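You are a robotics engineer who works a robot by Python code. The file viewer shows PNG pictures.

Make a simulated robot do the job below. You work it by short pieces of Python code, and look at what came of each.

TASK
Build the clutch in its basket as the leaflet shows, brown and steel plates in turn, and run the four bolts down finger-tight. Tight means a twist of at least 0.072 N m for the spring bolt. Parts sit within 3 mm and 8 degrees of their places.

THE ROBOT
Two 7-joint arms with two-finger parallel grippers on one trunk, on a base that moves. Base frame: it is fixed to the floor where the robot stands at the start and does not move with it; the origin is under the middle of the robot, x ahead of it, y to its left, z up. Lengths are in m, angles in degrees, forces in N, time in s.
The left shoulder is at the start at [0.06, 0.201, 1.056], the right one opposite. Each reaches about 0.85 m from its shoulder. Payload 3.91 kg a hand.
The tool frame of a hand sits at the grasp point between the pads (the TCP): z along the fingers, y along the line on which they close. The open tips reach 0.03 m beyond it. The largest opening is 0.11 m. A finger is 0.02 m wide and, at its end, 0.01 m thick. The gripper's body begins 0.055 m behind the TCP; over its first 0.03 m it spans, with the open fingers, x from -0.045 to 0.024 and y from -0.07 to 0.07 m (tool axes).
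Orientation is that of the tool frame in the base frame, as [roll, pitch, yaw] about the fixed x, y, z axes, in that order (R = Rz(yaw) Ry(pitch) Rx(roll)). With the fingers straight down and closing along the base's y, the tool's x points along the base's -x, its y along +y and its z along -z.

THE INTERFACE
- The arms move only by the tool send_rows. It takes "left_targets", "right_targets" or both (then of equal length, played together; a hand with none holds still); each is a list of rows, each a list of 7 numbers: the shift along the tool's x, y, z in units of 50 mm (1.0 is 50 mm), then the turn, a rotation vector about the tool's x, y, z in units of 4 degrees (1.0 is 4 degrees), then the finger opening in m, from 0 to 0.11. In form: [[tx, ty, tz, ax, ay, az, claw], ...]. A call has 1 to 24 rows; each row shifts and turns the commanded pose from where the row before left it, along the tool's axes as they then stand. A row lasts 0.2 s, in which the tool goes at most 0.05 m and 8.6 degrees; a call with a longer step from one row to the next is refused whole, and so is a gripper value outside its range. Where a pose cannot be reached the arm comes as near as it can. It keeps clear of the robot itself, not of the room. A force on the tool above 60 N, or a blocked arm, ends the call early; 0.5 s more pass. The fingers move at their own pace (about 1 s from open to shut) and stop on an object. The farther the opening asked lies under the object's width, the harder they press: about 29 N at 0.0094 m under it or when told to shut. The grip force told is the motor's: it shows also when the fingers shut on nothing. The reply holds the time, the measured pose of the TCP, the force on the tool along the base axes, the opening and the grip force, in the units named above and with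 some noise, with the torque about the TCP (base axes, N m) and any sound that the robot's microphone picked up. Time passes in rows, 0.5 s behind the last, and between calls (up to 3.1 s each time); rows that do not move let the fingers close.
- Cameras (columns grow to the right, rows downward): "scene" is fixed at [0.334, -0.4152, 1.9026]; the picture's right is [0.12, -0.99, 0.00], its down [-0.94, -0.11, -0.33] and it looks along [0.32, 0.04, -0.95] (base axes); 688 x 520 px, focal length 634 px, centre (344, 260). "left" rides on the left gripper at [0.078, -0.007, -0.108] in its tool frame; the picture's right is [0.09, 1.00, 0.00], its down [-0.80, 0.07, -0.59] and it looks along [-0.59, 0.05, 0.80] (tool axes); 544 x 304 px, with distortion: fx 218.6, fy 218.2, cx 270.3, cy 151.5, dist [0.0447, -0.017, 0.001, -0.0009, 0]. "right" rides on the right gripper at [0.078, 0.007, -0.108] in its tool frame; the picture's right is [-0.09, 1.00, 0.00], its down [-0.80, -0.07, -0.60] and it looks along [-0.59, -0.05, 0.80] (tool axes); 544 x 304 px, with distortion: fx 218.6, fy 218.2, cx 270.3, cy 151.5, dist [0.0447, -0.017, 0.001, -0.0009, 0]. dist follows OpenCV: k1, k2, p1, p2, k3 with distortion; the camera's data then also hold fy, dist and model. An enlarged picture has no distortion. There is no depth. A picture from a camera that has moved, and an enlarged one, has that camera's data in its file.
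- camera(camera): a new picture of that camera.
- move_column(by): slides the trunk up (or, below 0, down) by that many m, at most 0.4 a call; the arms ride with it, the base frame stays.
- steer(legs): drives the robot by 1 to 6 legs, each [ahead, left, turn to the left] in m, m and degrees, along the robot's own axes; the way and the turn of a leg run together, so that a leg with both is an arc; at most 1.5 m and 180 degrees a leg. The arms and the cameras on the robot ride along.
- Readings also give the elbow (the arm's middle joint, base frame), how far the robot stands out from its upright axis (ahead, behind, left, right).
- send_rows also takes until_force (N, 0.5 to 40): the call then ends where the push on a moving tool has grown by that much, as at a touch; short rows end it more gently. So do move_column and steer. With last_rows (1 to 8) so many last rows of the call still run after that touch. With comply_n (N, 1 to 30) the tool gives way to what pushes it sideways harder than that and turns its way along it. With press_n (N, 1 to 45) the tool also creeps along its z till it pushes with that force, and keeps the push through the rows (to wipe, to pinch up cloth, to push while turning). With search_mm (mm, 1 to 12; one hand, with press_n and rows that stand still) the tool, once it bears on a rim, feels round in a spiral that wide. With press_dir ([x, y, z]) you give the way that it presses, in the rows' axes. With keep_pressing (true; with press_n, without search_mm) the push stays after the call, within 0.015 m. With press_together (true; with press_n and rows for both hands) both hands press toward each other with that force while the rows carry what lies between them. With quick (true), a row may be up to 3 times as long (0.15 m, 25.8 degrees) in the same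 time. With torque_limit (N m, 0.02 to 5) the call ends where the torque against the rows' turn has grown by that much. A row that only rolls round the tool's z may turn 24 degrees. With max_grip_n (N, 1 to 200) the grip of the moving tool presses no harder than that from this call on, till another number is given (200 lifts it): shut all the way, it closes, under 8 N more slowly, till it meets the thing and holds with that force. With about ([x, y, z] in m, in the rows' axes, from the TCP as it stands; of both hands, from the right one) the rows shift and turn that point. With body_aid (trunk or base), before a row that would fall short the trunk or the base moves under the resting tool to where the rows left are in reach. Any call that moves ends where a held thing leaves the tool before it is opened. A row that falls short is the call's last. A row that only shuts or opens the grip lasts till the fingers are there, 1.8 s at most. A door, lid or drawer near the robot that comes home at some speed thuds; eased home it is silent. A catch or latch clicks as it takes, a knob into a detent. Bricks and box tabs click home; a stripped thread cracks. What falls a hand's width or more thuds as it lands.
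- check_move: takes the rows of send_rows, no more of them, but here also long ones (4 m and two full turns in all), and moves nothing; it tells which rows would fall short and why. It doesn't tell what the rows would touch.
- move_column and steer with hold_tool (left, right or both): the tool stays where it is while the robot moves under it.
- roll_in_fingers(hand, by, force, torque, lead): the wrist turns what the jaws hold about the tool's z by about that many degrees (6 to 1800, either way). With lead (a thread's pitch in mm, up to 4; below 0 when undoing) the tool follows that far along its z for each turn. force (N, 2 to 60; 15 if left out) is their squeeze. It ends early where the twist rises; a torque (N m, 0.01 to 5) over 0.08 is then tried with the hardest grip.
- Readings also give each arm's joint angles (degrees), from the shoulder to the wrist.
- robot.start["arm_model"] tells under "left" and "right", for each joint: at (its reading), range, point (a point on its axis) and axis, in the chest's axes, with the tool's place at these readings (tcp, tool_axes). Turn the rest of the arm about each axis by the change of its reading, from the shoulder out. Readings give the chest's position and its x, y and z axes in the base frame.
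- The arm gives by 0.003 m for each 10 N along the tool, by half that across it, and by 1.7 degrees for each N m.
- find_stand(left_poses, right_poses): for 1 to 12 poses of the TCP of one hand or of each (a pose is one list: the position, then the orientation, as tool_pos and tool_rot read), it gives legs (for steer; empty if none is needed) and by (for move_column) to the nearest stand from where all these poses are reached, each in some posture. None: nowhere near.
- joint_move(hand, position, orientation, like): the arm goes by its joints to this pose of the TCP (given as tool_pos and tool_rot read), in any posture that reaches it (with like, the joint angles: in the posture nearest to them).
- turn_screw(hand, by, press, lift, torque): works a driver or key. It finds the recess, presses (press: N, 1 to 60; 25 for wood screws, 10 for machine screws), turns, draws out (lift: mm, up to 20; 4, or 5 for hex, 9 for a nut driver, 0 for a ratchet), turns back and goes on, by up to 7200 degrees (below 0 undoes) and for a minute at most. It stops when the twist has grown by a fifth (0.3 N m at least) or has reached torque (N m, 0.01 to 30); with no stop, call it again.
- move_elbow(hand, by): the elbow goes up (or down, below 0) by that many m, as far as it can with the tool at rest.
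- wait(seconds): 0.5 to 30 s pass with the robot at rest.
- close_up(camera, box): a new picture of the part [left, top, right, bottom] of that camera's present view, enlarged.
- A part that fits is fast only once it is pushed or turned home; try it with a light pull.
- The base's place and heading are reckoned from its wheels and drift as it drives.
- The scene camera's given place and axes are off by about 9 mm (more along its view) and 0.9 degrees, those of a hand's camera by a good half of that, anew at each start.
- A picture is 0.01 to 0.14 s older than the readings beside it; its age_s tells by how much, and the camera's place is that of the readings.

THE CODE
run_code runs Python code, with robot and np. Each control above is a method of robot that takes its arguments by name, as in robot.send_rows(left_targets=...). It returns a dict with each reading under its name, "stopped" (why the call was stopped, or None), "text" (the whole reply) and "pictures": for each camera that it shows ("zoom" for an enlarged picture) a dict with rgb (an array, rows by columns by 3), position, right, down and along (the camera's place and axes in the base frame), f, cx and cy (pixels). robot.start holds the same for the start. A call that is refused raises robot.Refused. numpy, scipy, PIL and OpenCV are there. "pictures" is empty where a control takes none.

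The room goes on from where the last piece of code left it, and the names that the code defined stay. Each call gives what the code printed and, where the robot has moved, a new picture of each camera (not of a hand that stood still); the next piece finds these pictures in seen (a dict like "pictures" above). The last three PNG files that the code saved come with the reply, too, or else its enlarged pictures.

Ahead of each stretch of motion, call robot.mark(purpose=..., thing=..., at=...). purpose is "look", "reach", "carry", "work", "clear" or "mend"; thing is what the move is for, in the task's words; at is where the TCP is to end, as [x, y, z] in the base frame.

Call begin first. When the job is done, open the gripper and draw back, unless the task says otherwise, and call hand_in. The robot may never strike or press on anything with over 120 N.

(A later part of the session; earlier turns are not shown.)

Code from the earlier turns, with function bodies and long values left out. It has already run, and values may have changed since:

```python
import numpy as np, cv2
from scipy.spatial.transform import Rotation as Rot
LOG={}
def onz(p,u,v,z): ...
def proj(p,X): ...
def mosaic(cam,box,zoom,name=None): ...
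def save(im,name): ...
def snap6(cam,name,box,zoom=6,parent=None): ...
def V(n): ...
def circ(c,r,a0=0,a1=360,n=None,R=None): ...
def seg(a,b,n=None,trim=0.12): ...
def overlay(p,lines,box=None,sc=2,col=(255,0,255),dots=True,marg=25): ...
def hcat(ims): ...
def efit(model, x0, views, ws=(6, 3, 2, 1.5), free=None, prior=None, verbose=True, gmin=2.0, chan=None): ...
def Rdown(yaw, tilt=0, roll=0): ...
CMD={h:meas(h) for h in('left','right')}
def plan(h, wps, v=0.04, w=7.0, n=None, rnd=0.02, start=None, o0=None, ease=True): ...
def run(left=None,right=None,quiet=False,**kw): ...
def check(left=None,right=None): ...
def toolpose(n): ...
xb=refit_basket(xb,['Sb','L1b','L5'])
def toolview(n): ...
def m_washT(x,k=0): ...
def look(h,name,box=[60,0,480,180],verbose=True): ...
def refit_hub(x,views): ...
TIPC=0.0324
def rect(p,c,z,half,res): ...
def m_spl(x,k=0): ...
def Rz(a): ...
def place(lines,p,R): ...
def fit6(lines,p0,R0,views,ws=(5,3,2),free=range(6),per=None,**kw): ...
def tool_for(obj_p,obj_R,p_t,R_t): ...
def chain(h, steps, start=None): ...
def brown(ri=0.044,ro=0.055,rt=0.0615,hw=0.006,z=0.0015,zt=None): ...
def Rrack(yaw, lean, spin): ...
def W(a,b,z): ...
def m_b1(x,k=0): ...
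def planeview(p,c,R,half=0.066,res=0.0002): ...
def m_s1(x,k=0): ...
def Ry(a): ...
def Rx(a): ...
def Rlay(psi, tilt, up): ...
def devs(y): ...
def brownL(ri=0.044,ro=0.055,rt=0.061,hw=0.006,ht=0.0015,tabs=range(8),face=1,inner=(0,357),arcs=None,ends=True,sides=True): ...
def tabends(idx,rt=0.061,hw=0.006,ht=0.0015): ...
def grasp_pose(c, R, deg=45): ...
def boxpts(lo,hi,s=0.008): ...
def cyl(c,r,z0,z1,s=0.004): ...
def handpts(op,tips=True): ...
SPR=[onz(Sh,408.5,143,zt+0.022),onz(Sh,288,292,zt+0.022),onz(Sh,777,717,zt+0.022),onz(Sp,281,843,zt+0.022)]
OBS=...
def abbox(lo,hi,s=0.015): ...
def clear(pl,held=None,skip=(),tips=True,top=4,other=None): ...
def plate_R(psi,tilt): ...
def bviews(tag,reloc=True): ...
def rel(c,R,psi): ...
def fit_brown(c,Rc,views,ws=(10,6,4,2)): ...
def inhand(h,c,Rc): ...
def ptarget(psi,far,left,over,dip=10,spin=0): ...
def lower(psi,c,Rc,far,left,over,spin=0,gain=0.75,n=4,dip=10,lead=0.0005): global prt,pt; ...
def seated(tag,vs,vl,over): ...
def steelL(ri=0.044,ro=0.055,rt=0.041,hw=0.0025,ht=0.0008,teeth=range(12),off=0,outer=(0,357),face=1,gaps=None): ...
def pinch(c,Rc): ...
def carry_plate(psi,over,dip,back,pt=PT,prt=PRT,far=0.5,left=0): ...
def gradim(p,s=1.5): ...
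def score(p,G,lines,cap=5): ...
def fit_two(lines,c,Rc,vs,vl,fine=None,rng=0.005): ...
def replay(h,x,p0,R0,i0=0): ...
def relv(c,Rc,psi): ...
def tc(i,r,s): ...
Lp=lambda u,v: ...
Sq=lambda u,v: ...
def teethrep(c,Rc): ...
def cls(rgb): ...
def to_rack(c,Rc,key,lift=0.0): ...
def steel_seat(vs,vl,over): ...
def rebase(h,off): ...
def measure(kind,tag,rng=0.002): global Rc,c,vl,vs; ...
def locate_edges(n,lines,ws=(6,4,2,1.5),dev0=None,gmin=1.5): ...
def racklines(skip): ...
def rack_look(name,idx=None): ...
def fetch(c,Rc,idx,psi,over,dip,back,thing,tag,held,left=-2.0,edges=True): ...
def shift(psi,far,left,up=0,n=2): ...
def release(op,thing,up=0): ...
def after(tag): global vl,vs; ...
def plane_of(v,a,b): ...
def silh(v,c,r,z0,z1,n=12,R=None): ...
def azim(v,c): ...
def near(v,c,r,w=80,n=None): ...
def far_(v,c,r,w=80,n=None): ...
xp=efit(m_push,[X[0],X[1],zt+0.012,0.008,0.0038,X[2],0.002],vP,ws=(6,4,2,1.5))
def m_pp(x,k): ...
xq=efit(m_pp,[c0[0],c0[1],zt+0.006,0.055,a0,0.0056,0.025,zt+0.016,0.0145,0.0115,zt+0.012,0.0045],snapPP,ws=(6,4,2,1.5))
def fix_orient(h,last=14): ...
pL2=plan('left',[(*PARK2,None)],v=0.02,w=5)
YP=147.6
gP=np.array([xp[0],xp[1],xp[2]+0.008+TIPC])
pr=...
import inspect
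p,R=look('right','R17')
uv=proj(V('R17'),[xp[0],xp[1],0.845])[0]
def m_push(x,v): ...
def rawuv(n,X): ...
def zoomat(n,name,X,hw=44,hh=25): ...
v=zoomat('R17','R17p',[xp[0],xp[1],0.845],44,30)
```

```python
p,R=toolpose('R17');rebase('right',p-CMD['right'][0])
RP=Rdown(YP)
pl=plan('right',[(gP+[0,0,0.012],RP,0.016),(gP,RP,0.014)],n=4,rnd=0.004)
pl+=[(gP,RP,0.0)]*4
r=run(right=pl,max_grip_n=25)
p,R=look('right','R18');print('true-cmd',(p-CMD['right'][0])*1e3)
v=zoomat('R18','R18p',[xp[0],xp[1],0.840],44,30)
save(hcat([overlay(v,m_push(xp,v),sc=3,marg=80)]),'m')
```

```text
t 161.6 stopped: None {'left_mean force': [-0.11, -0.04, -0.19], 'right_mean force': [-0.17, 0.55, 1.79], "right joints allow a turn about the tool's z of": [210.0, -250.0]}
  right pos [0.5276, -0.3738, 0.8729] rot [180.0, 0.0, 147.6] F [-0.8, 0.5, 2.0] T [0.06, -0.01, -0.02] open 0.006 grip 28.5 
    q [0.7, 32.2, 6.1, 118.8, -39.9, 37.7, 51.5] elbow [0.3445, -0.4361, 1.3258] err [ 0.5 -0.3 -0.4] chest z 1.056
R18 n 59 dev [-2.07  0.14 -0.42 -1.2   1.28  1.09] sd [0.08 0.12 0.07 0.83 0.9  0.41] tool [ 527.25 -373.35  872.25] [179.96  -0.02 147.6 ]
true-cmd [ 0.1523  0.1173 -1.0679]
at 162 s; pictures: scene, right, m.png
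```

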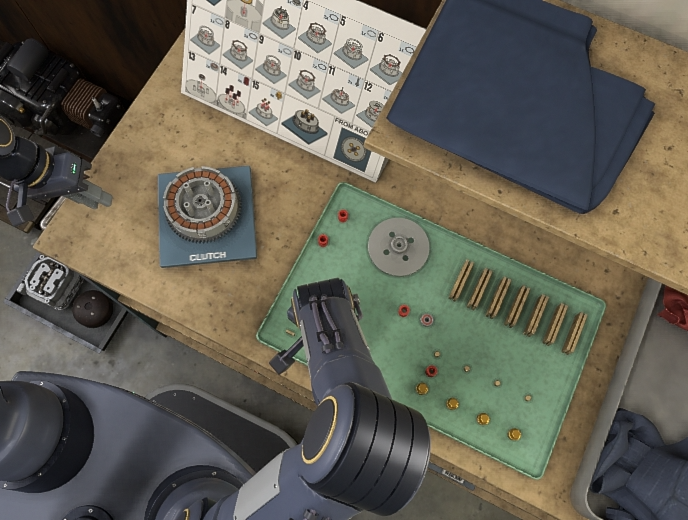

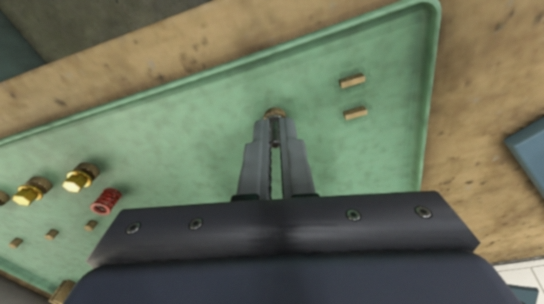

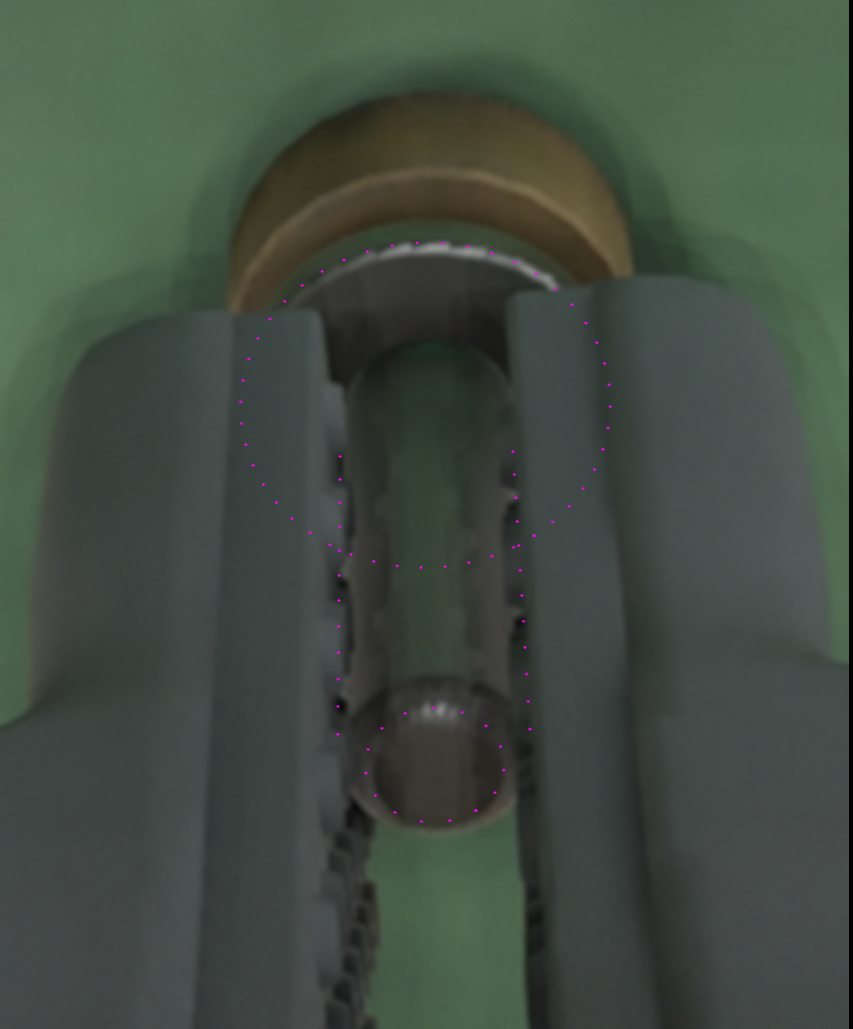

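```python
p,R=toolpose('R18');rebase('right',p-CMD['right'][0])
pP=R.T@(np.array([xp[0],xp[1],xp[2]])-p);print('flange top in tool',pP*1e3)
OBS.pop('push',None)
C0=np.array([xb[0],xb[1],0])
pc=CMD['right'][0]
hov=np.array([xb[0],xb[1],xb[7]+0.012+0.006])-RP@pP
print(hov)
pl=plan('right',[(pc+[0,0,0.035],RP,0),(pc+[0.06,0.07,0.095],RP,0),([hov[0]-0.025,hov[1]-0.03,0.982],RP,0),([hov[0],hov[1],0.975],RP,0),(hov,RP,0)],v=0.035,rnd=0.012)
held=np.vstack([circ(pP,0.008,0,360,12),circ(pP+[0,0,0.012],0.003,0,360,8)])
pl6=[(a,b,0.006) for a,b,c in pl]
clear(pl6,held,other='left',top=6);check(right=pl);print([np.round(q[0],3) for q in pl])
```

```text
flange top in tool [ 0.0499 -0.2111 39.3319]
[ 0.7366 -0.13    0.94  ]
clearance: [(('held', 'basket'), 3, 13), (('hand', 'posts'), 7, 13), (('held', 'posts'), 12, 12), (('held', 'bench'), 12, 0), (('hand', 'basket'), 17, 13), (('hand', 'bench'), 31, 0)]
right 14 rows: every row is in reach
[array([ 0.527, -0.373,  0.884]), array([ 0.53 , -0.37 ,  0.909]), array([ 0.548, -0.349,  0.928]), array([ 0.567, -0.327,  0.947]), array([ 0.585, -0.306,  0.964]), array([ 0.606, -0.281,  0.97 ]), array([ 0.628, -0.256,  0.972]), array([ 0.65 , -0.231,  0.975]), array([ 0.672, -0.205,  0.977]), array([ 0.694, -0.18 ,  0.98 ]), array([ 0.716, -0.154,  0.981]), array([ 0.735, -0.132,  0.972]), array([ 0.737, -0.13 ,  0.949]), array([ 0.737, -0.13 ,  0.94 ])]
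at 162 s; pictures: scene
```

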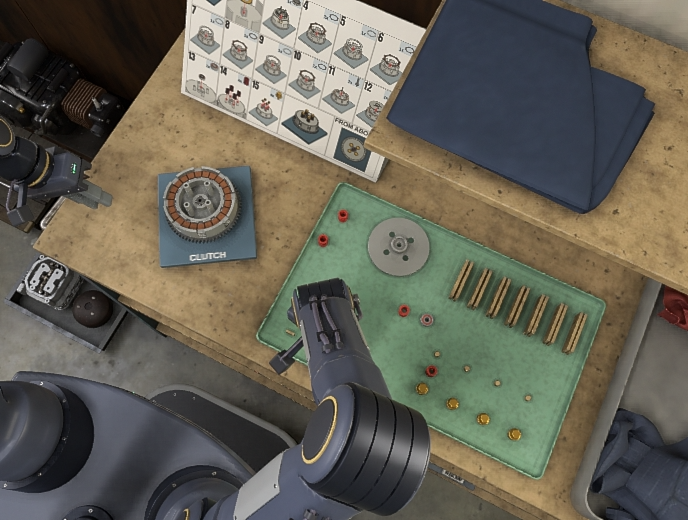

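```python
pl=plan('right',[(pc+[0,0,0.04],RP,0),(pc+[0.06,0.07,0.098],RP,0),([hov[0]-0.025,hov[1]-0.03,0.984],RP,0),([hov[0],hov[1],0.978],RP,0),([hov[0],hov[1],0.965],RP,0)],v=0.035,rnd=0.008)
pl+=plan('right',[(hov,RP,0)],n=3,start=pl[-1][:2],o0=0)
robot.mark(purpose='carry',thing='pusher',at=[float(x) for x in hov])
r=run(right=pl)
p,R=look('right','R19');print('true-cmd',(p-CMD['right'][0])*1e3)
look('left','LP20',box=[0,0,480,150])
vl=zoomat('LP20','L20',[[xb[0],xb[1],0.88],[xb[0],xb[1],0.91]],40,30)
vr=zoomat('R19','R19p',[[xb[0],xb[1],0.88],[xb[0],xb[1],0.90]],44,30)
save(hcat([overlay(w,[circ([xb[0],xb[1],xb[7]],xb[8]),circ([xb[0],xb[1],xb[7]],xb[6]),circ(p+R@pP,xp[3])],sc=3,marg=70) for w in(vl,vr)]),'m')
```

```text
t 165.4 stopped: None {"right joints allow a turn about the tool's z of": [140.0, -250.0]}
  right pos [0.739, -0.1302, 0.9407] rot [-179.9, 0.1, 147.5] F [0.0, 0.2, 0.1] T [0.01, 0.0, -0.02] open 0.006 grip 27.7 
    q [-28.9, 63.6, 15.1, 61.9, -31.2, 71.2, 64.9] elbow [0.4871, -0.2874, 1.2469] err [ 2.4 -0.2  0.7] chest z 1.0563
R19 n 88 dev [-1.63  0.63 -0.47 -1.12 -0.61 -0.09] sd [0.08 0.1  0.05 0.44 0.38 0.21] tool [ 738.08 -128.95  940.89] [179.99   0.02 147.56]
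true-cmd [1.4656 1.0537 0.9024]
LP20 n 159 dev [-0.12  0.31 -1.13  0.65 -2.57 -0.38] sd [0.09 0.03 0.06 0.19 0.67 0.1 ] tool [710.62  47.73 913.41] [-154.97   -0.13 -175.02]
at 165 s; pictures: scene, right, m.png
```

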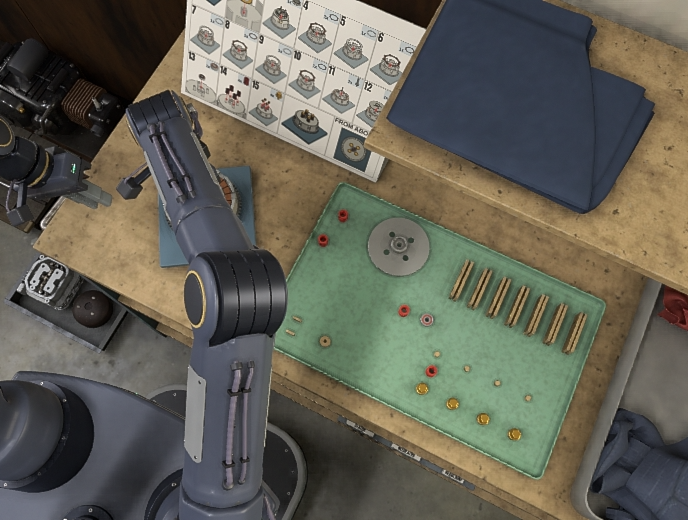

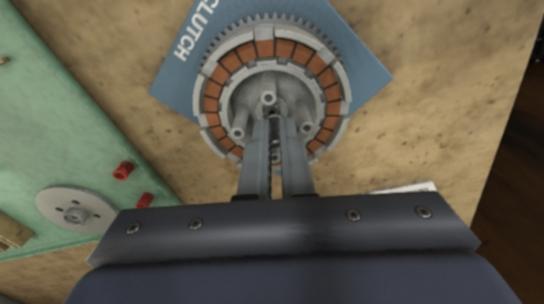

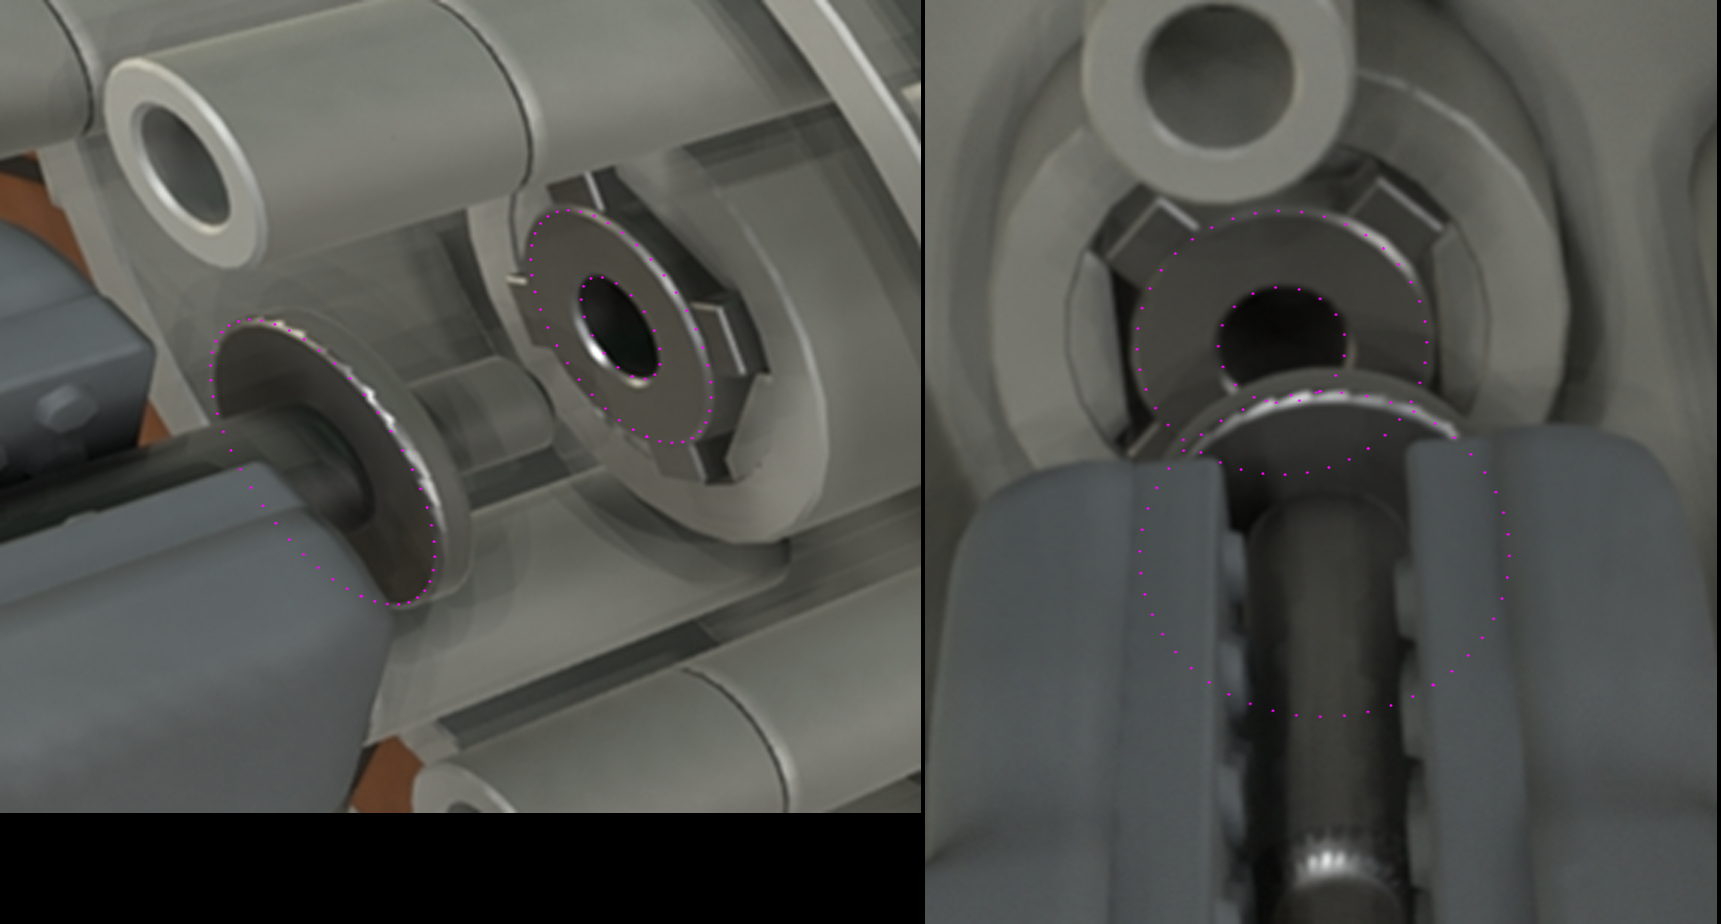

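```python
cP=p+R@pP;print('flange top',cP*1e3,'rel',(cP-[xb[0],xb[1],xb[7]])*1e3)
def m_low(x,v):
    c=np.array([x[0],x[1],0]);return silh(v,c,x[2],x[3]+0.001,x[3]+0.004,8)+[near(v,[x[0],x[1],x[3]],x[2]-0.0003,50,10)]
x=efit(lambda x,k:m_low(x,vl),[cP[0],cP[1],0.0024,cP[2]-0.011],[vl],ws=(8,4,2),free=[0,2,3],gmin=0.7);print(x*1e3,(cP[2]-x[3])*1e3)
def m_fl(x,v): return [near(v,x[:3],xp[3],80,20)]
save(overlay(vl,m_low(x,vl)+[circ([xb[0],xb[1],xb[7]],xb[8]),near(vl,cP-[0,0,0.002],0.008)],sc=6,marg=25),'m')
```

```text
flange top [ 737.9354 -129.1045  901.563 ] rel [ 1.4797  1.0508 18.9024]
fit: n 25, med 0.06 px, inliers 1.00
[ 738.1002 -129.1045    2.6596  889.8087] 11.75432378995378
at 165 s; pictures: m.png
```

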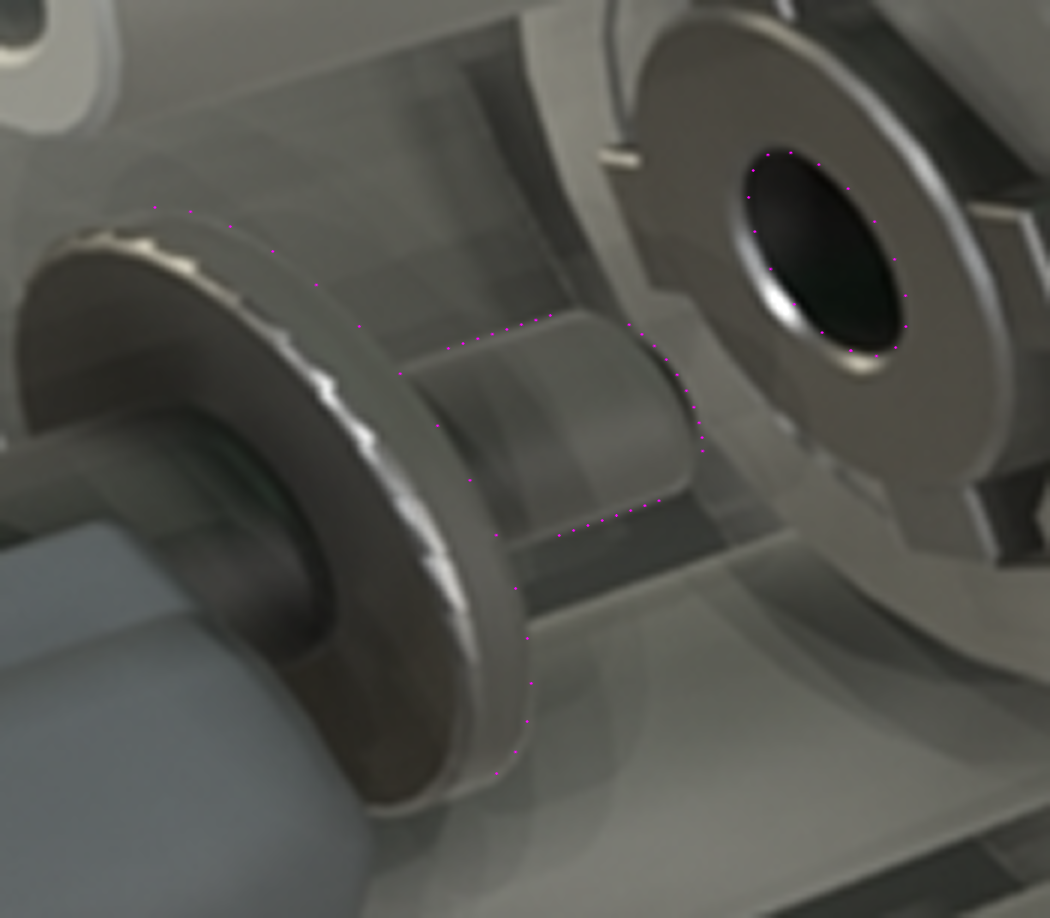

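```python
err=np.array([xb[0]-cP[0]-0.0001,xb[1]-cP[1],-(x[3]-xb[7]-0.0016)]);print(err)
tg=CMD['right'][0]+err*[0.9,0.9,1]
r=run(right=plan('right',[(tg,RP,0)],n=2,ease=False)+[(tg,RP,0)])
p,R=look('right','R20');cP=p+R@pP;print('rel',(cP-[xb[0],xb[1],xb[7]])*1e3)
vl=zoomat('LP20','L21',[[xb[0],xb[1],0.88],[xb[0],xb[1],0.90]],40,25)
x=efit(lambda x,k:m_low(x,vl),[cP[0],cP[1],0.00266,cP[2]-0.01175],[vl],ws=(4,2),free=[0,3],gmin=0.7);print((x[[0,1,3]]-[xb[0],xb[1],xb[7]])*1e3)
save(overlay(vl,m_low(x,vl)+[circ([xb[0],xb[1],xb[7]],xb[8]),near(vl,cP-[0,0,0.002],0.008)],sc=6,marg=25),'m')
```

```text
[-0.0016 -0.0011 -0.0055]
t 166.5 stopped: None {"right joints allow a turn about the tool's z of": [140.0, -250.0]}
  right pos [0.7368, -0.1311, 0.9352] rot [-179.9, 0.0, 147.5] F [-0.9, -0.3, -0.2] T [0.01, -0.02, 0.02] open 0.006 grip 28.4 
    q [-28.7, 63.6, 14.9, 63.0, -31.3, 70.1, 65.2] elbow [0.488, -0.2901, 1.2478] err [ 1.6 -0.2  0.8] chest z 1.0562
R20 n 79 dev [-1.3   1.2  -0.49  0.03  1.3   0.92] sd [0.08 0.11 0.05 0.49 0.39 0.23] tool [ 736.03 -129.71  934.59] [179.99   0.02 147.56]
rel [-0.5643  0.2953 12.5978]
fit: n 26, med 0.16 px, inliers 0.81
[-0.4532  0.2953  1.1674]
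at 166 s; pictures: scene, right, m.png
```

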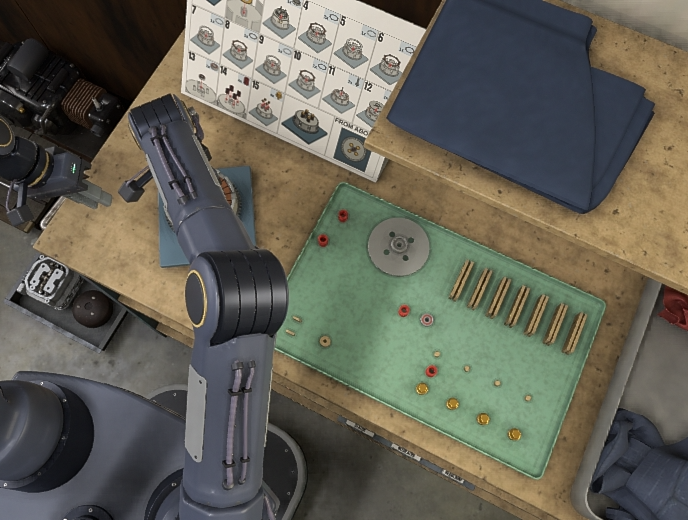

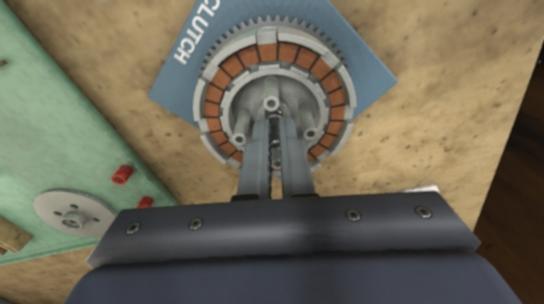

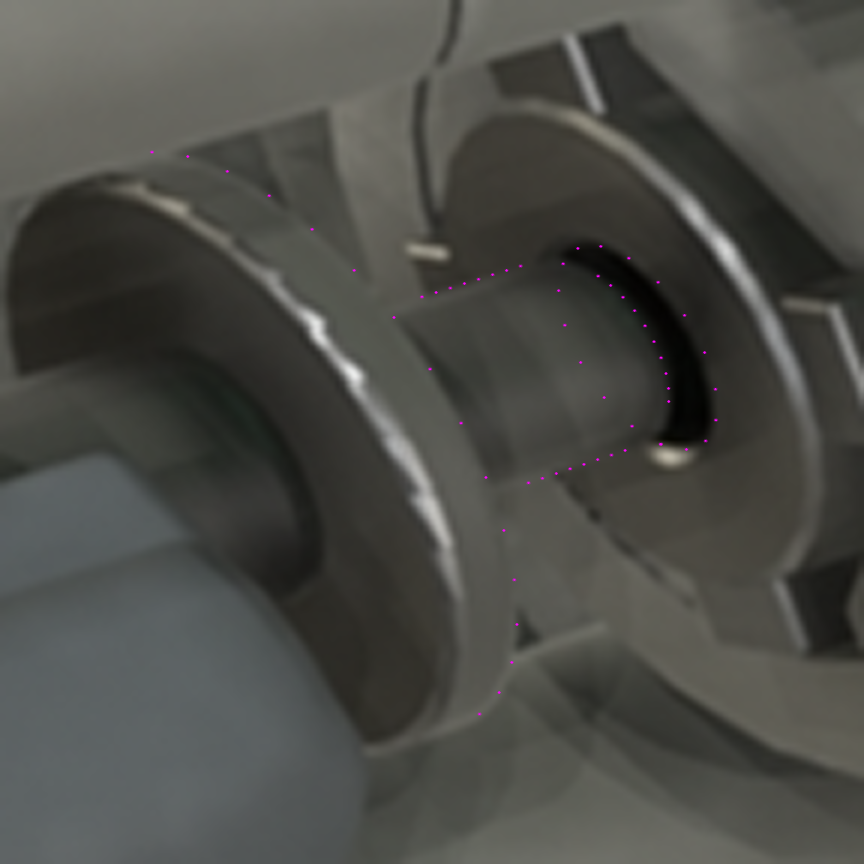

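```python
p0=CMD['right'][0]+[0.0004,-0.00025,0]
pl=chain('right',[(p0+[0,0,-0.0005],RP,0,1),(p0+[0,0,-0.003],RP,0,2),(p0+[0,0,-0.009],RP,0,2),(p0+[0,0,-0.012],RP,0,2)])
robot.mark(purpose='carry',thing='pusher',at=[float(x) for x in p0+[0,0,-0.0106]])
r=run(right=pl,until_force=4)
p,R=look('right','R21');cP=p+R@pP;print('rel',(cP-[xb[0],xb[1],xb[7]])*1e3)
vl=zoomat('LP20','L22',[[xb[0],xb[1],0.88],[xb[0],xb[1],0.90]],40,25)
save(overlay(vl,[circ([xb[0],xb[1],xb[7]+0.002],0.0078),circ(cP,0.0001)],sc=4,marg=60),'m')
```

```text
t 168.6 stopped: stopped in row 7 (right hand): the force on the tool changed by as much as was asked; the commanded pose now lies on the row's line, as far along as the tool got {"right joints allow a turn about the tool's z of": [140.0, -250.0], 'stopped in row 7 (right hand)': "the force on the tool changed by as much as was asked; the commanded pose now lies on the row's line, as far along as the tool got"}
  right pos [0.737, -0.1305, 0.9251] rot [-179.8, 0.0, 147.5] F [-0.3, -0.8, 0.1] T [-0.05, 0.0, -0.05] open 0.006 grip 28.5 
    q [-28.6, 64.6, 14.5, 63.1, -31.5, 69.1, 65.2] elbow [0.4889, -0.2885, 1.2424] err [0. 0. 0.] chest z 1.0562
R21 n 69 dev [-2.31  0.5   0.04 -0.28  0.97  0.1 ] sd [0.08 0.12 0.05 0.54 0.42 0.25] tool [ 736.49 -129.38  924.42] [-179.87    0.02  147.57]
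rel [-0.159   0.5382  2.4326]
at 169 s; pictures: scene, right, m.png
```

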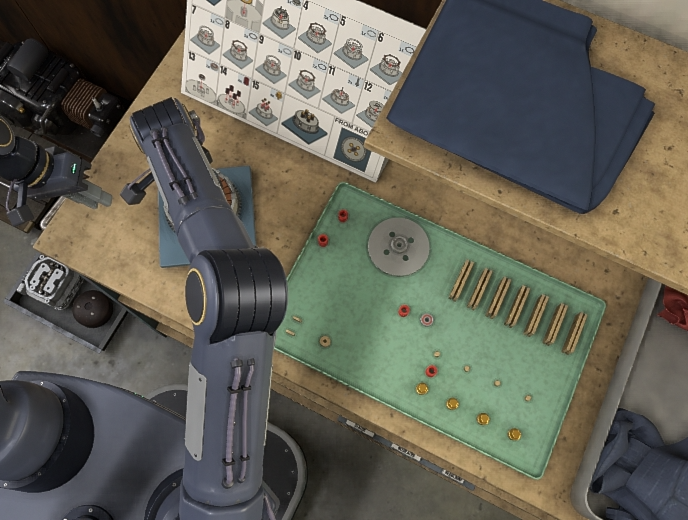

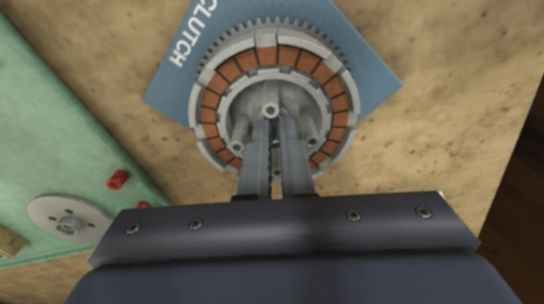

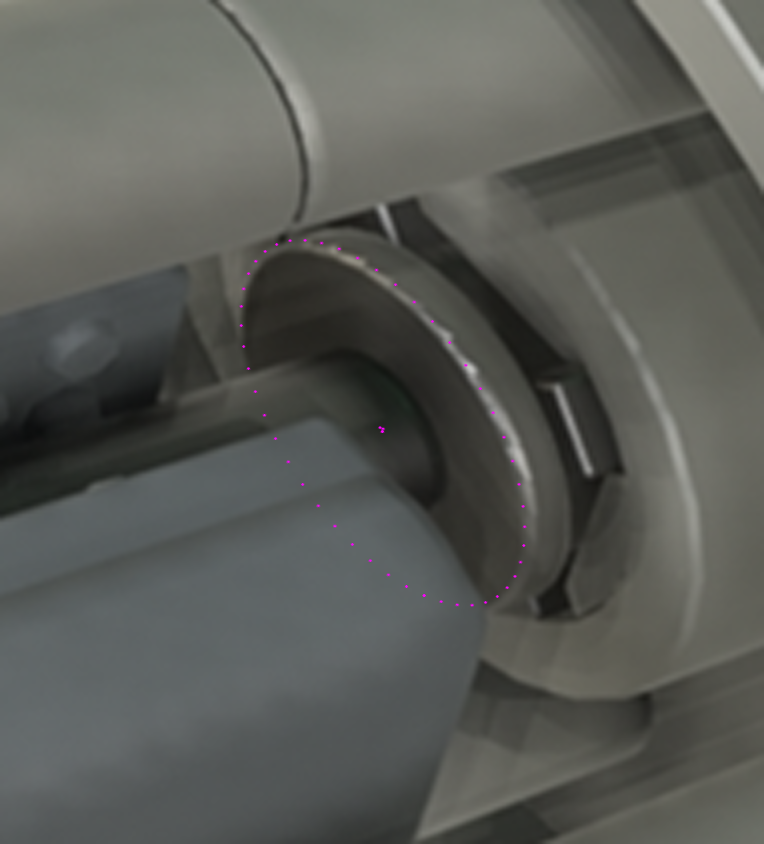

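```python
HD=Rz(-19.3)
S=OBS['shelf']@HD;print(S.min(0),S.max(0))
cor=HD@np.array([S[:,0].min(),S[:,1].max(),S[:,2].min()]);print(cor)
pts=np.array([HD@[0.83,b,1.13] for b in np.linspace(-0.13,-0.6,20)])
for n,v in LOG.items():
    try:
        d=(pts-np.array(v['position']))@np.array(v['along']);uv=proj(v,pts);H,W=v['rgb'].shape[:2]
        ok=(d>0.03)&(uv[:,0]>0)&(uv[:,0]<W)&(uv[:,1]>0)&(uv[:,1]<H)
        if ok.any(): print(n,v.get('cam'),ok.sum(),ok[0],np.round(v['position'],3),np.round(uv[ok][0]),(W,H))
    except Exception as e: print(n,e)
```

```text
[ 0.8207 -0.8957  1.125 ] [ 1.1047 -0.1242  1.17  ]
[ 0.7335 -0.3885  1.125 ]
s1 scene 1 False [ 0.334 -0.415  1.903] [ 10. 515.] (688, 520)
s3 scene 10 False [ 0.334 -0.415  1.903] [387.   2.] (688, 520)
S0 scene 16 True [ 0.334 -0.415  1.903] [1348.  295.] (2439, 1639)
Sh scene 1 False [ 0.334 -0.415  1.903] [952.  18.] (1020, 1169)
Sp scene 6 False [ 0.334 -0.415  1.903] [811.   6.] (1379, 1319)
tmp right 1 True [ 0.519 -0.101  0.941] [461. 299.] (544, 307)
leaf3 scene 2 True [ 0.334 -0.415  1.903] [1122.  802.] (1320, 929)
at 169 s; pictures: none, as the robot has not moved
```

```python
def shelf_lines(a=0.8257,b=-0.129,z0=1.13,z1=1.16):
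    return [seg(HD@[a,b,z],HD@[a,-0.7,z],60,0) for z in(z0,z1)]+[seg(HD@[a,b,z],HD@[1.1,b,z],30,0) for z in(z0,z1)]
ims=[]
for n,v in [('tmp',LOG['tmp']),('l',robot.start['pictures']['left']),('r',robot.start['pictures']['right'])]:
    L=[l[((l-np.array(v['position']))@np.array(v['along']))>0.1] for l in shelf_lines()];L=[l for l in L if len(l)]
    ims.append(overlay(v,L,box=[0,0,544,304],sc=1.15))
a=hcat(ims)
b=overlay(V('S0'),shelf_lines(),box=[1100,0,2439,900],sc=1)
save(np.vstack([a,np.pad(b,((0,0),(0,a.shape[1]-b.shape[1]),(0,0)))]),'m')
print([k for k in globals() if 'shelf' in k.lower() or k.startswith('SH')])
```

```text
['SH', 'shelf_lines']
at 169 s; pictures: m.png
```

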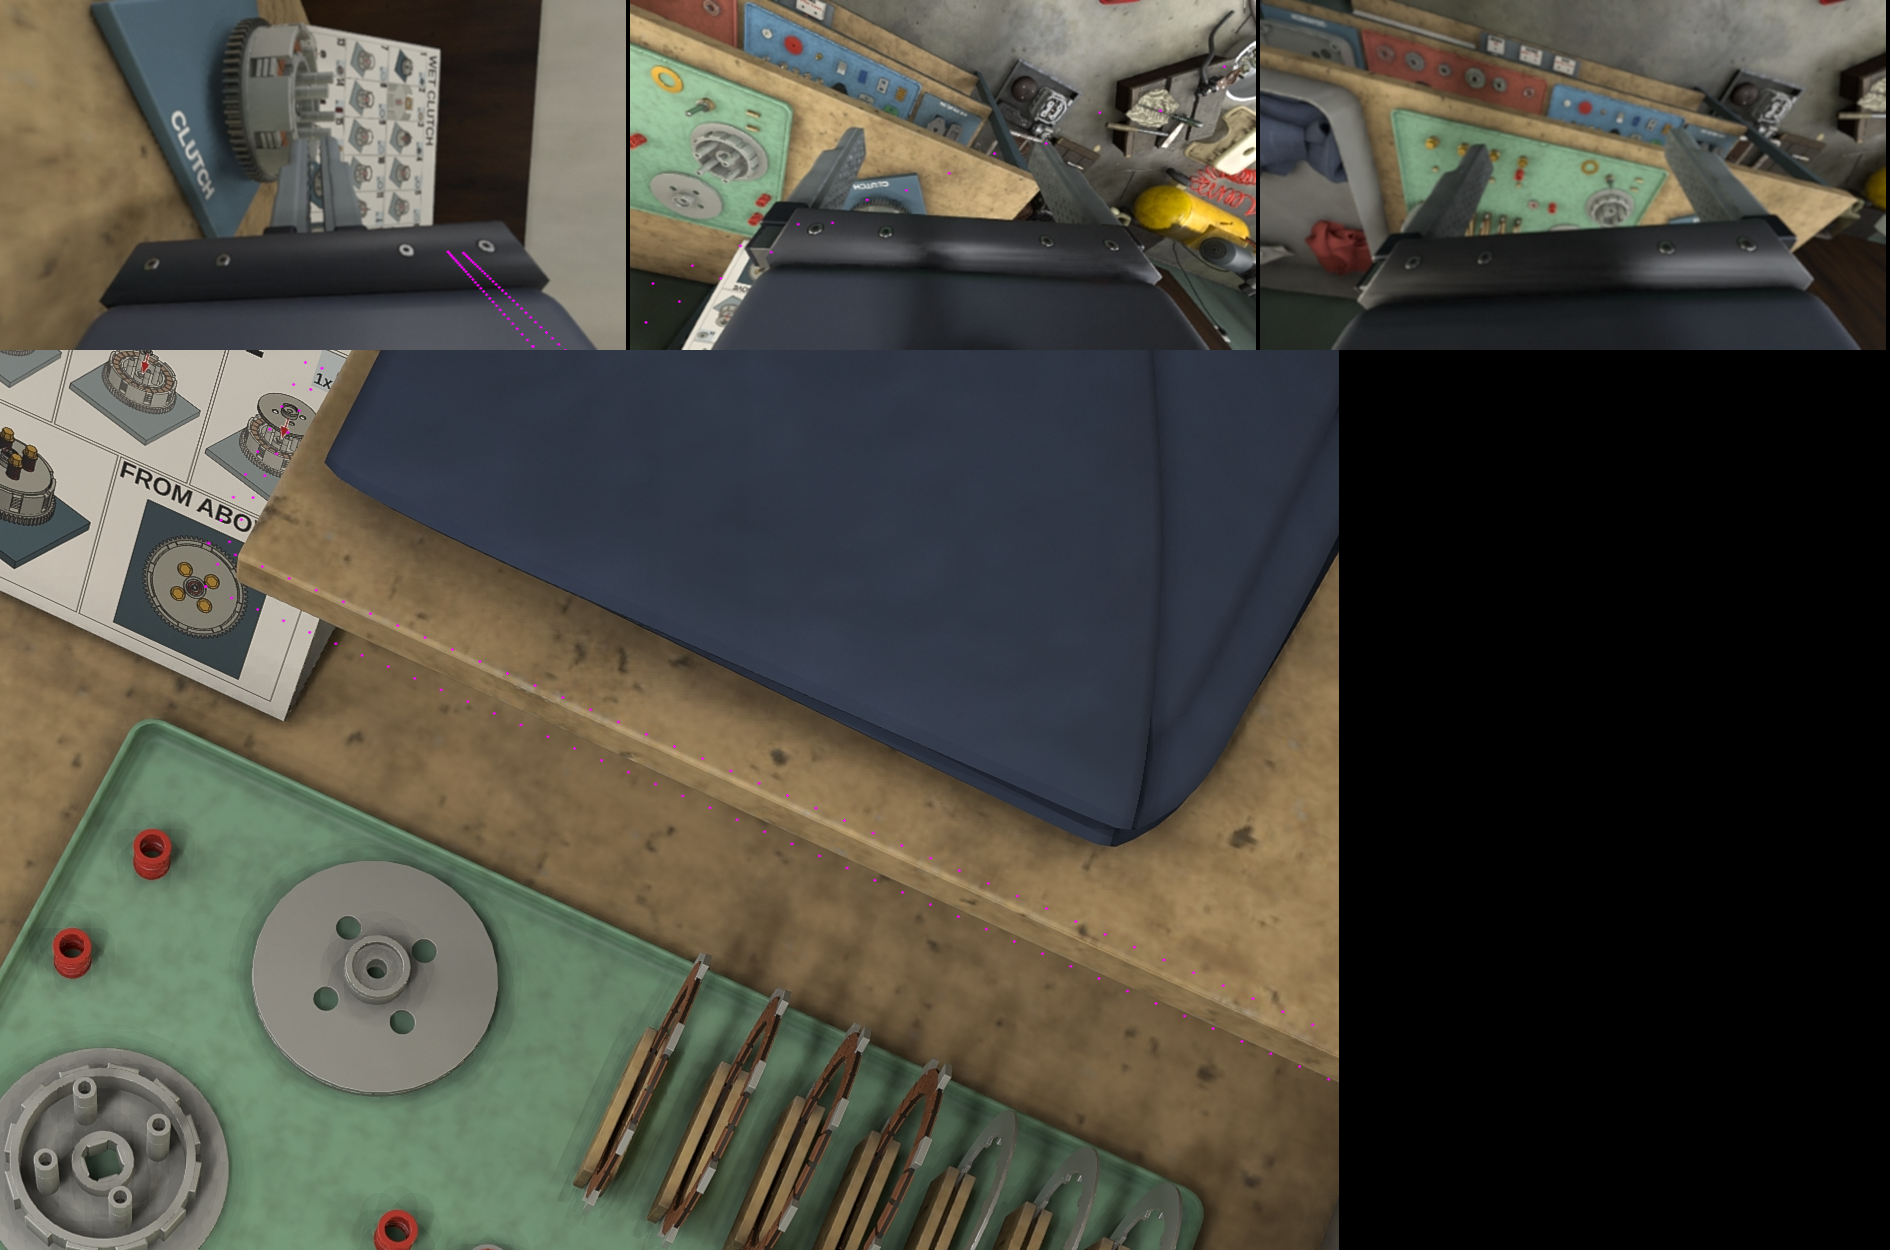

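```python
v=V('S0')
e1=onz(v,1100+241,570-350,1.13);e2=onz(v,1100+1330,1076-350,1.13);cs=v['position']
nS=np.cross(e1-cs,e2-cs);nS/=np.linalg.norm(nS);nS*=np.sign(nS@(np.array([0.3,-0.3,1.0])-cs));print(e1@HD,e2@HD,nS@HD)
def shelfclear(pl):
    o=[]
    for p,R,_ in pl:
        w=p-0.205*R[:,2];j=p-0.135*R[:,2]
        o.append(min((w-cs)@nS-0.042,(j-cs)@nS-0.055) if (w@HD)[1]<-0.03 else 0.2)
    print('shelf clearance mm',np.round(np.array(o)*1e3))
AB=lambda a,b,z:HD@np.array([a,b,z])
TQ=-8;YQ=xq[4]+135;RQ=Rdown(YQ,TQ);fw=-Rdown(YQ)[:,0]
gQ=np.array([xq[0],xq[1],xq[2]+0.003])+0.0012*fw-TIPC*RQ[:,2];print(gQ,gQ@HD)
p,R=toolpose('R21');CMD['right']=(p,RP)
hq=gQ+[0,0,0.016]-0.008*fw
pl=[(p,RP,0.012)]*2
pl+=plan('right',[(p+[0,0,0.036],RP,0.012),(AB(0.745,0.05,0.965),Rdown(152,-3),0.02),(AB(0.775,-0.15,0.93),Rdown(165,-8),0.04),(hq+[0,0,0.012]-0.012*fw,RQ,0.04),(hq,RQ,0.04)],v=0.04,rnd=0.012,o0=0.012)
OBS['push']=np.vstack([circ([xb[0],xb[1],z],0.0036,0,360,10) for z in np.arange(0.886,0.9115,0.003)])
shelfclear(pl+[(gQ,RQ,0.04)]);clear(pl,other='left',top=6);check(right=pl+[(gQ,RQ,0.04)])
```

```text
[ 0.8367 -0.137   1.13  ] [ 0.8269 -0.5259  1.13  ] [-0.8939  0.0224 -0.4477]
[ 0.7098 -0.4828  0.8628] [ 0.8295 -0.2211  0.8628]
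shelf clearance mm [200. 200. 200. 200. 200. 200. 200.  36.  37.  37.  37.  31.  25.  19.  16.  16.]
clearance: [(('hand', 'basket'), 2, 0), (('hand', 'push'), 2, 0), (('hand', 'posts'), 4, 2), (('hand', 'shelf'), 4, 13), (('hand', 'pp'), 10, 14), (('hand', 'bench'), 24, 14)]
right 16 rows: every row is in reach
at 169 s; pictures: scene
```

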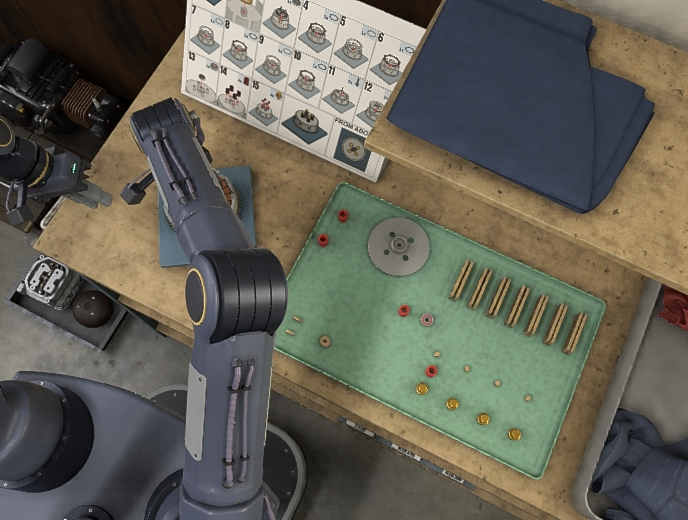

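```python
mosaic('scene',[105,80,225,200],6,'Sw');v=V('Sw')
w=p-0.205*R[:,2];d=w-v['position'];d/=np.linalg.norm(d);e1_=np.cross(d,[0,0,1]);e1_/=np.linalg.norm(e1_);e2_=np.cross(d,e1_)
Rm=np.stack([e1_,e2_,d],1)
save(overlay(v,[circ(w,r_,R=Rm,n=60) for r_ in(0.001,0.03,0.042,0.05)],box=[0,0,v['rgb'].shape[1],v['rgb'].shape[0]],sc=1.5),'m')
```

```text
at 169 s; pictures: m.png
```

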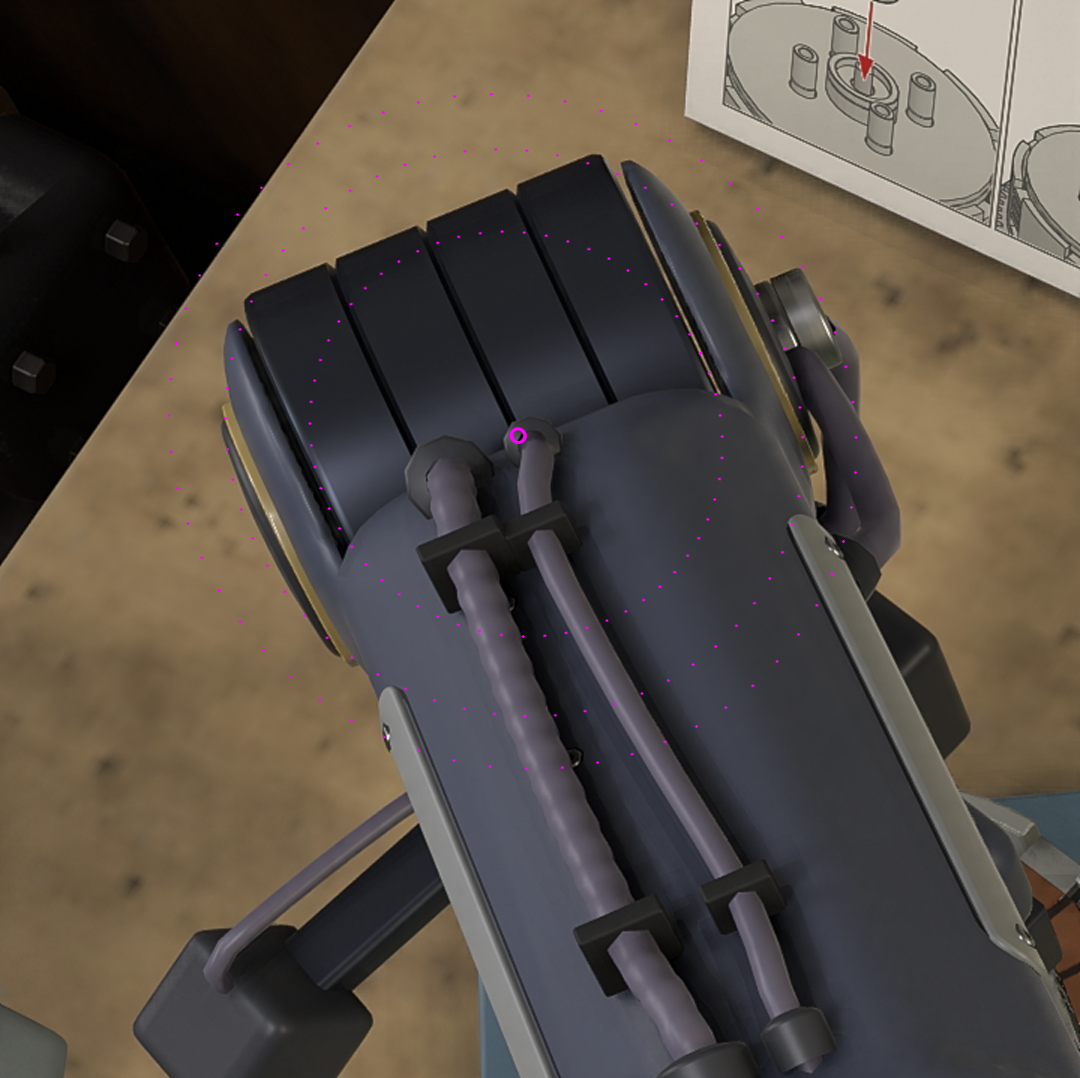

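```python
robot.mark(purpose='clear',thing='pusher',at=[float(x) for x in p+[0,0,0.036]])
pl=[(p,RP,0.012)]*2+plan('right',[(p+[0,0,0.040],RP,0.012),(AB(0.745,0.05,0.967),Rdown(152,-3),0.02),(AB(0.772,-0.15,0.93),Rdown(165,-8),0.04),(hq+[0,0,0.010]-0.014*fw,RQ,0.04),(hq,RQ,0.04)],v=0.04,rnd=0.008,o0=0.012)
print([np.round(q[0],3) for q in pl[:6]])
r=run(right=pl[:4],quiet=True)
robot.mark(purpose='reach',thing='pressure plate',at=[float(x) for x in gQ])
r=run(right=pl[4:])
p,R=look('right','R22');print('true-cmd',(p-CMD['right'][0])*1e3,np.degrees(Rot.from_matrix(R@CMD['right'][1].T).as_rotvec()))
vl=zoomat('LP20','L23',[[xb[0],xb[1],0.88],[xb[0],xb[1],0.912]],40,25)
save(hcat([overlay(vl,[circ([xb[0],xb[1],xb[7]+0.002],0.0078),circ([xb[0],xb[1],0.9112],0.0026)],sc=2,marg=60),overlay(V('R22'),[circ(xq[:3],xq[3]),circ([xq[0],xq[1],xq[7]],xq[8])],sc=2)]),'m')
```

```text
[array([ 0.736, -0.129,  0.924]), array([ 0.736, -0.129,  0.924]), array([ 0.736, -0.129,  0.938]), array([ 0.735, -0.135,  0.964]), array([ 0.726, -0.171,  0.966]), array([ 0.718, -0.208,  0.965])]
t 173.2 stopped: None {"right joints allow a turn about the tool's z of": [220.0, -200.0]}
  right pos [0.7017, -0.4847, 0.8782] rot [179.8, 7.8, 168.4] F [0.0, -0.4, 0.3] T [0.03, 0.01, 0.04] open 0.0398 grip 0.2 
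    q [10.8, 49.4, 13.9, 78.0, -38.4, 50.8, 12.9] elbow [0.4043, -0.4794, 1.2461] err [-0.2 -3.5 -0.6] chest z 1.055
R22 n 89 dev [-1.63  0.38 -0.54  0.44  0.2   2.55] sd [0.05 0.07 0.05 0.55 0.6  0.28] tool [ 701.62 -484.01  878.38] [179.73   7.78 168.27]
true-cmd [-0.3195 -2.8    -0.4437] [ 0.3019  0.163  -0.2972]
at 173 s; pictures: scene, right, m.png
```

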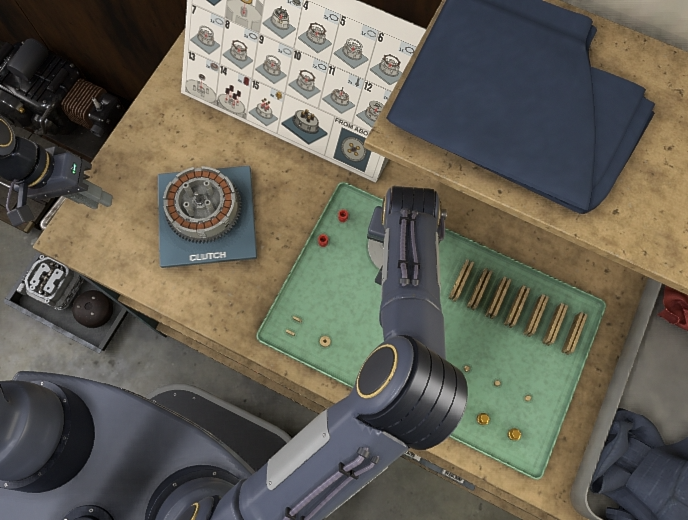

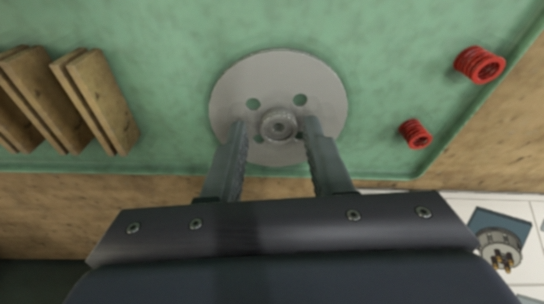

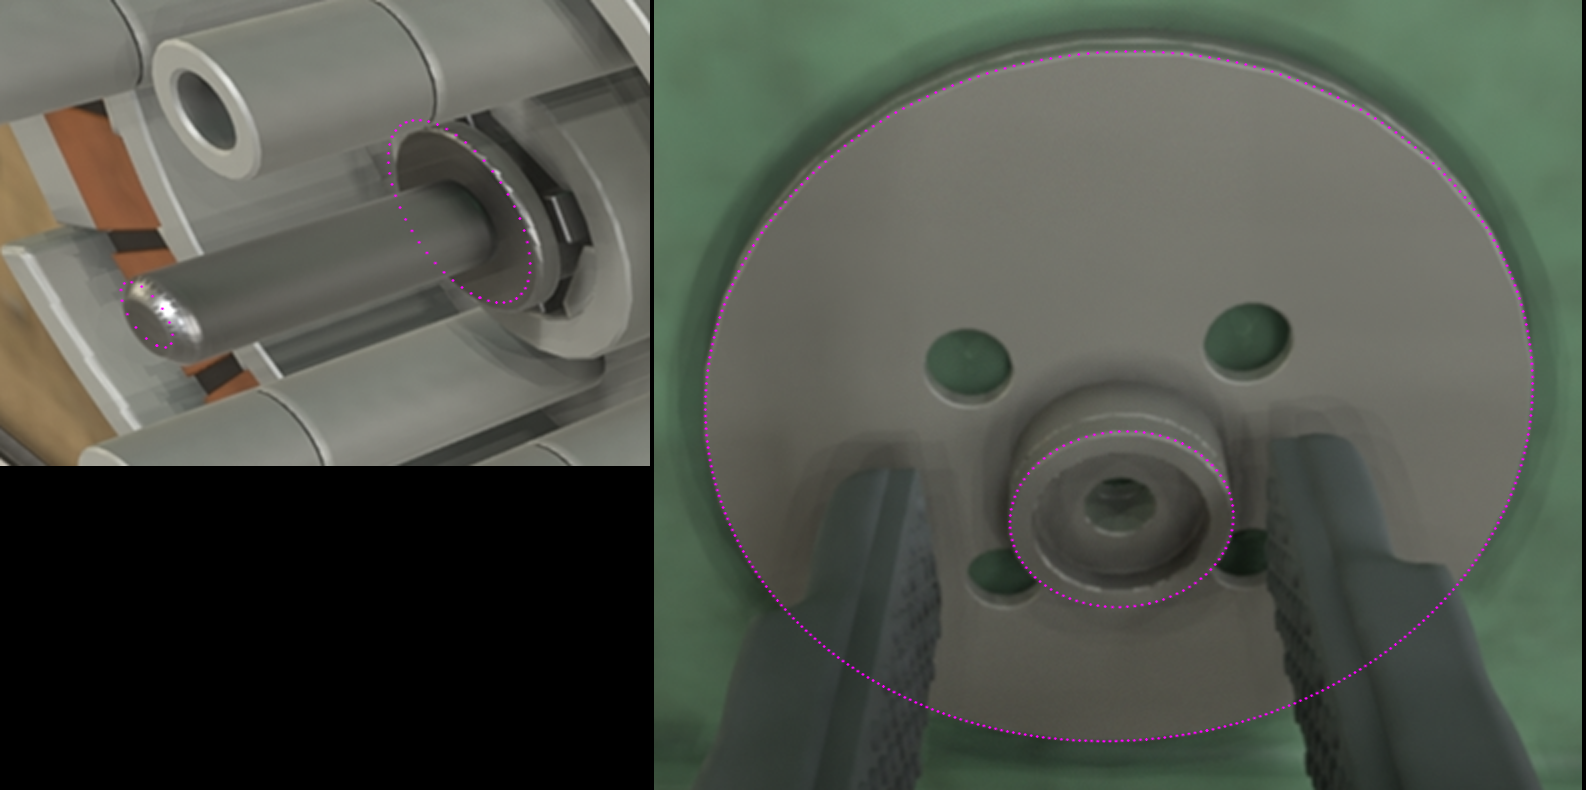

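```python
v=zoomat('R22','R22q',circ(xq[:3],0.045),10,10)
v0=zoomat('R22','R22s0',[SPR[0][0],SPR[0][1],0.832],44,25);v1=zoomat('R22','R22s1',[SPR[1][0],SPR[1][1],0.832],44,25)
print(v['rgb'].shape)
save(np.vstack([np.pad(i,((0,0),(0,1300-i.shape[1]),(0,0))) for i in [cv2.resize(v['rgb'][:520],None,fx=1.3,fy=1.3),hcat([v0['rgb'],v1['rgb']])]]),'m')
```

```text
(675, 791, 3)
at 173 s; pictures: m.png
```

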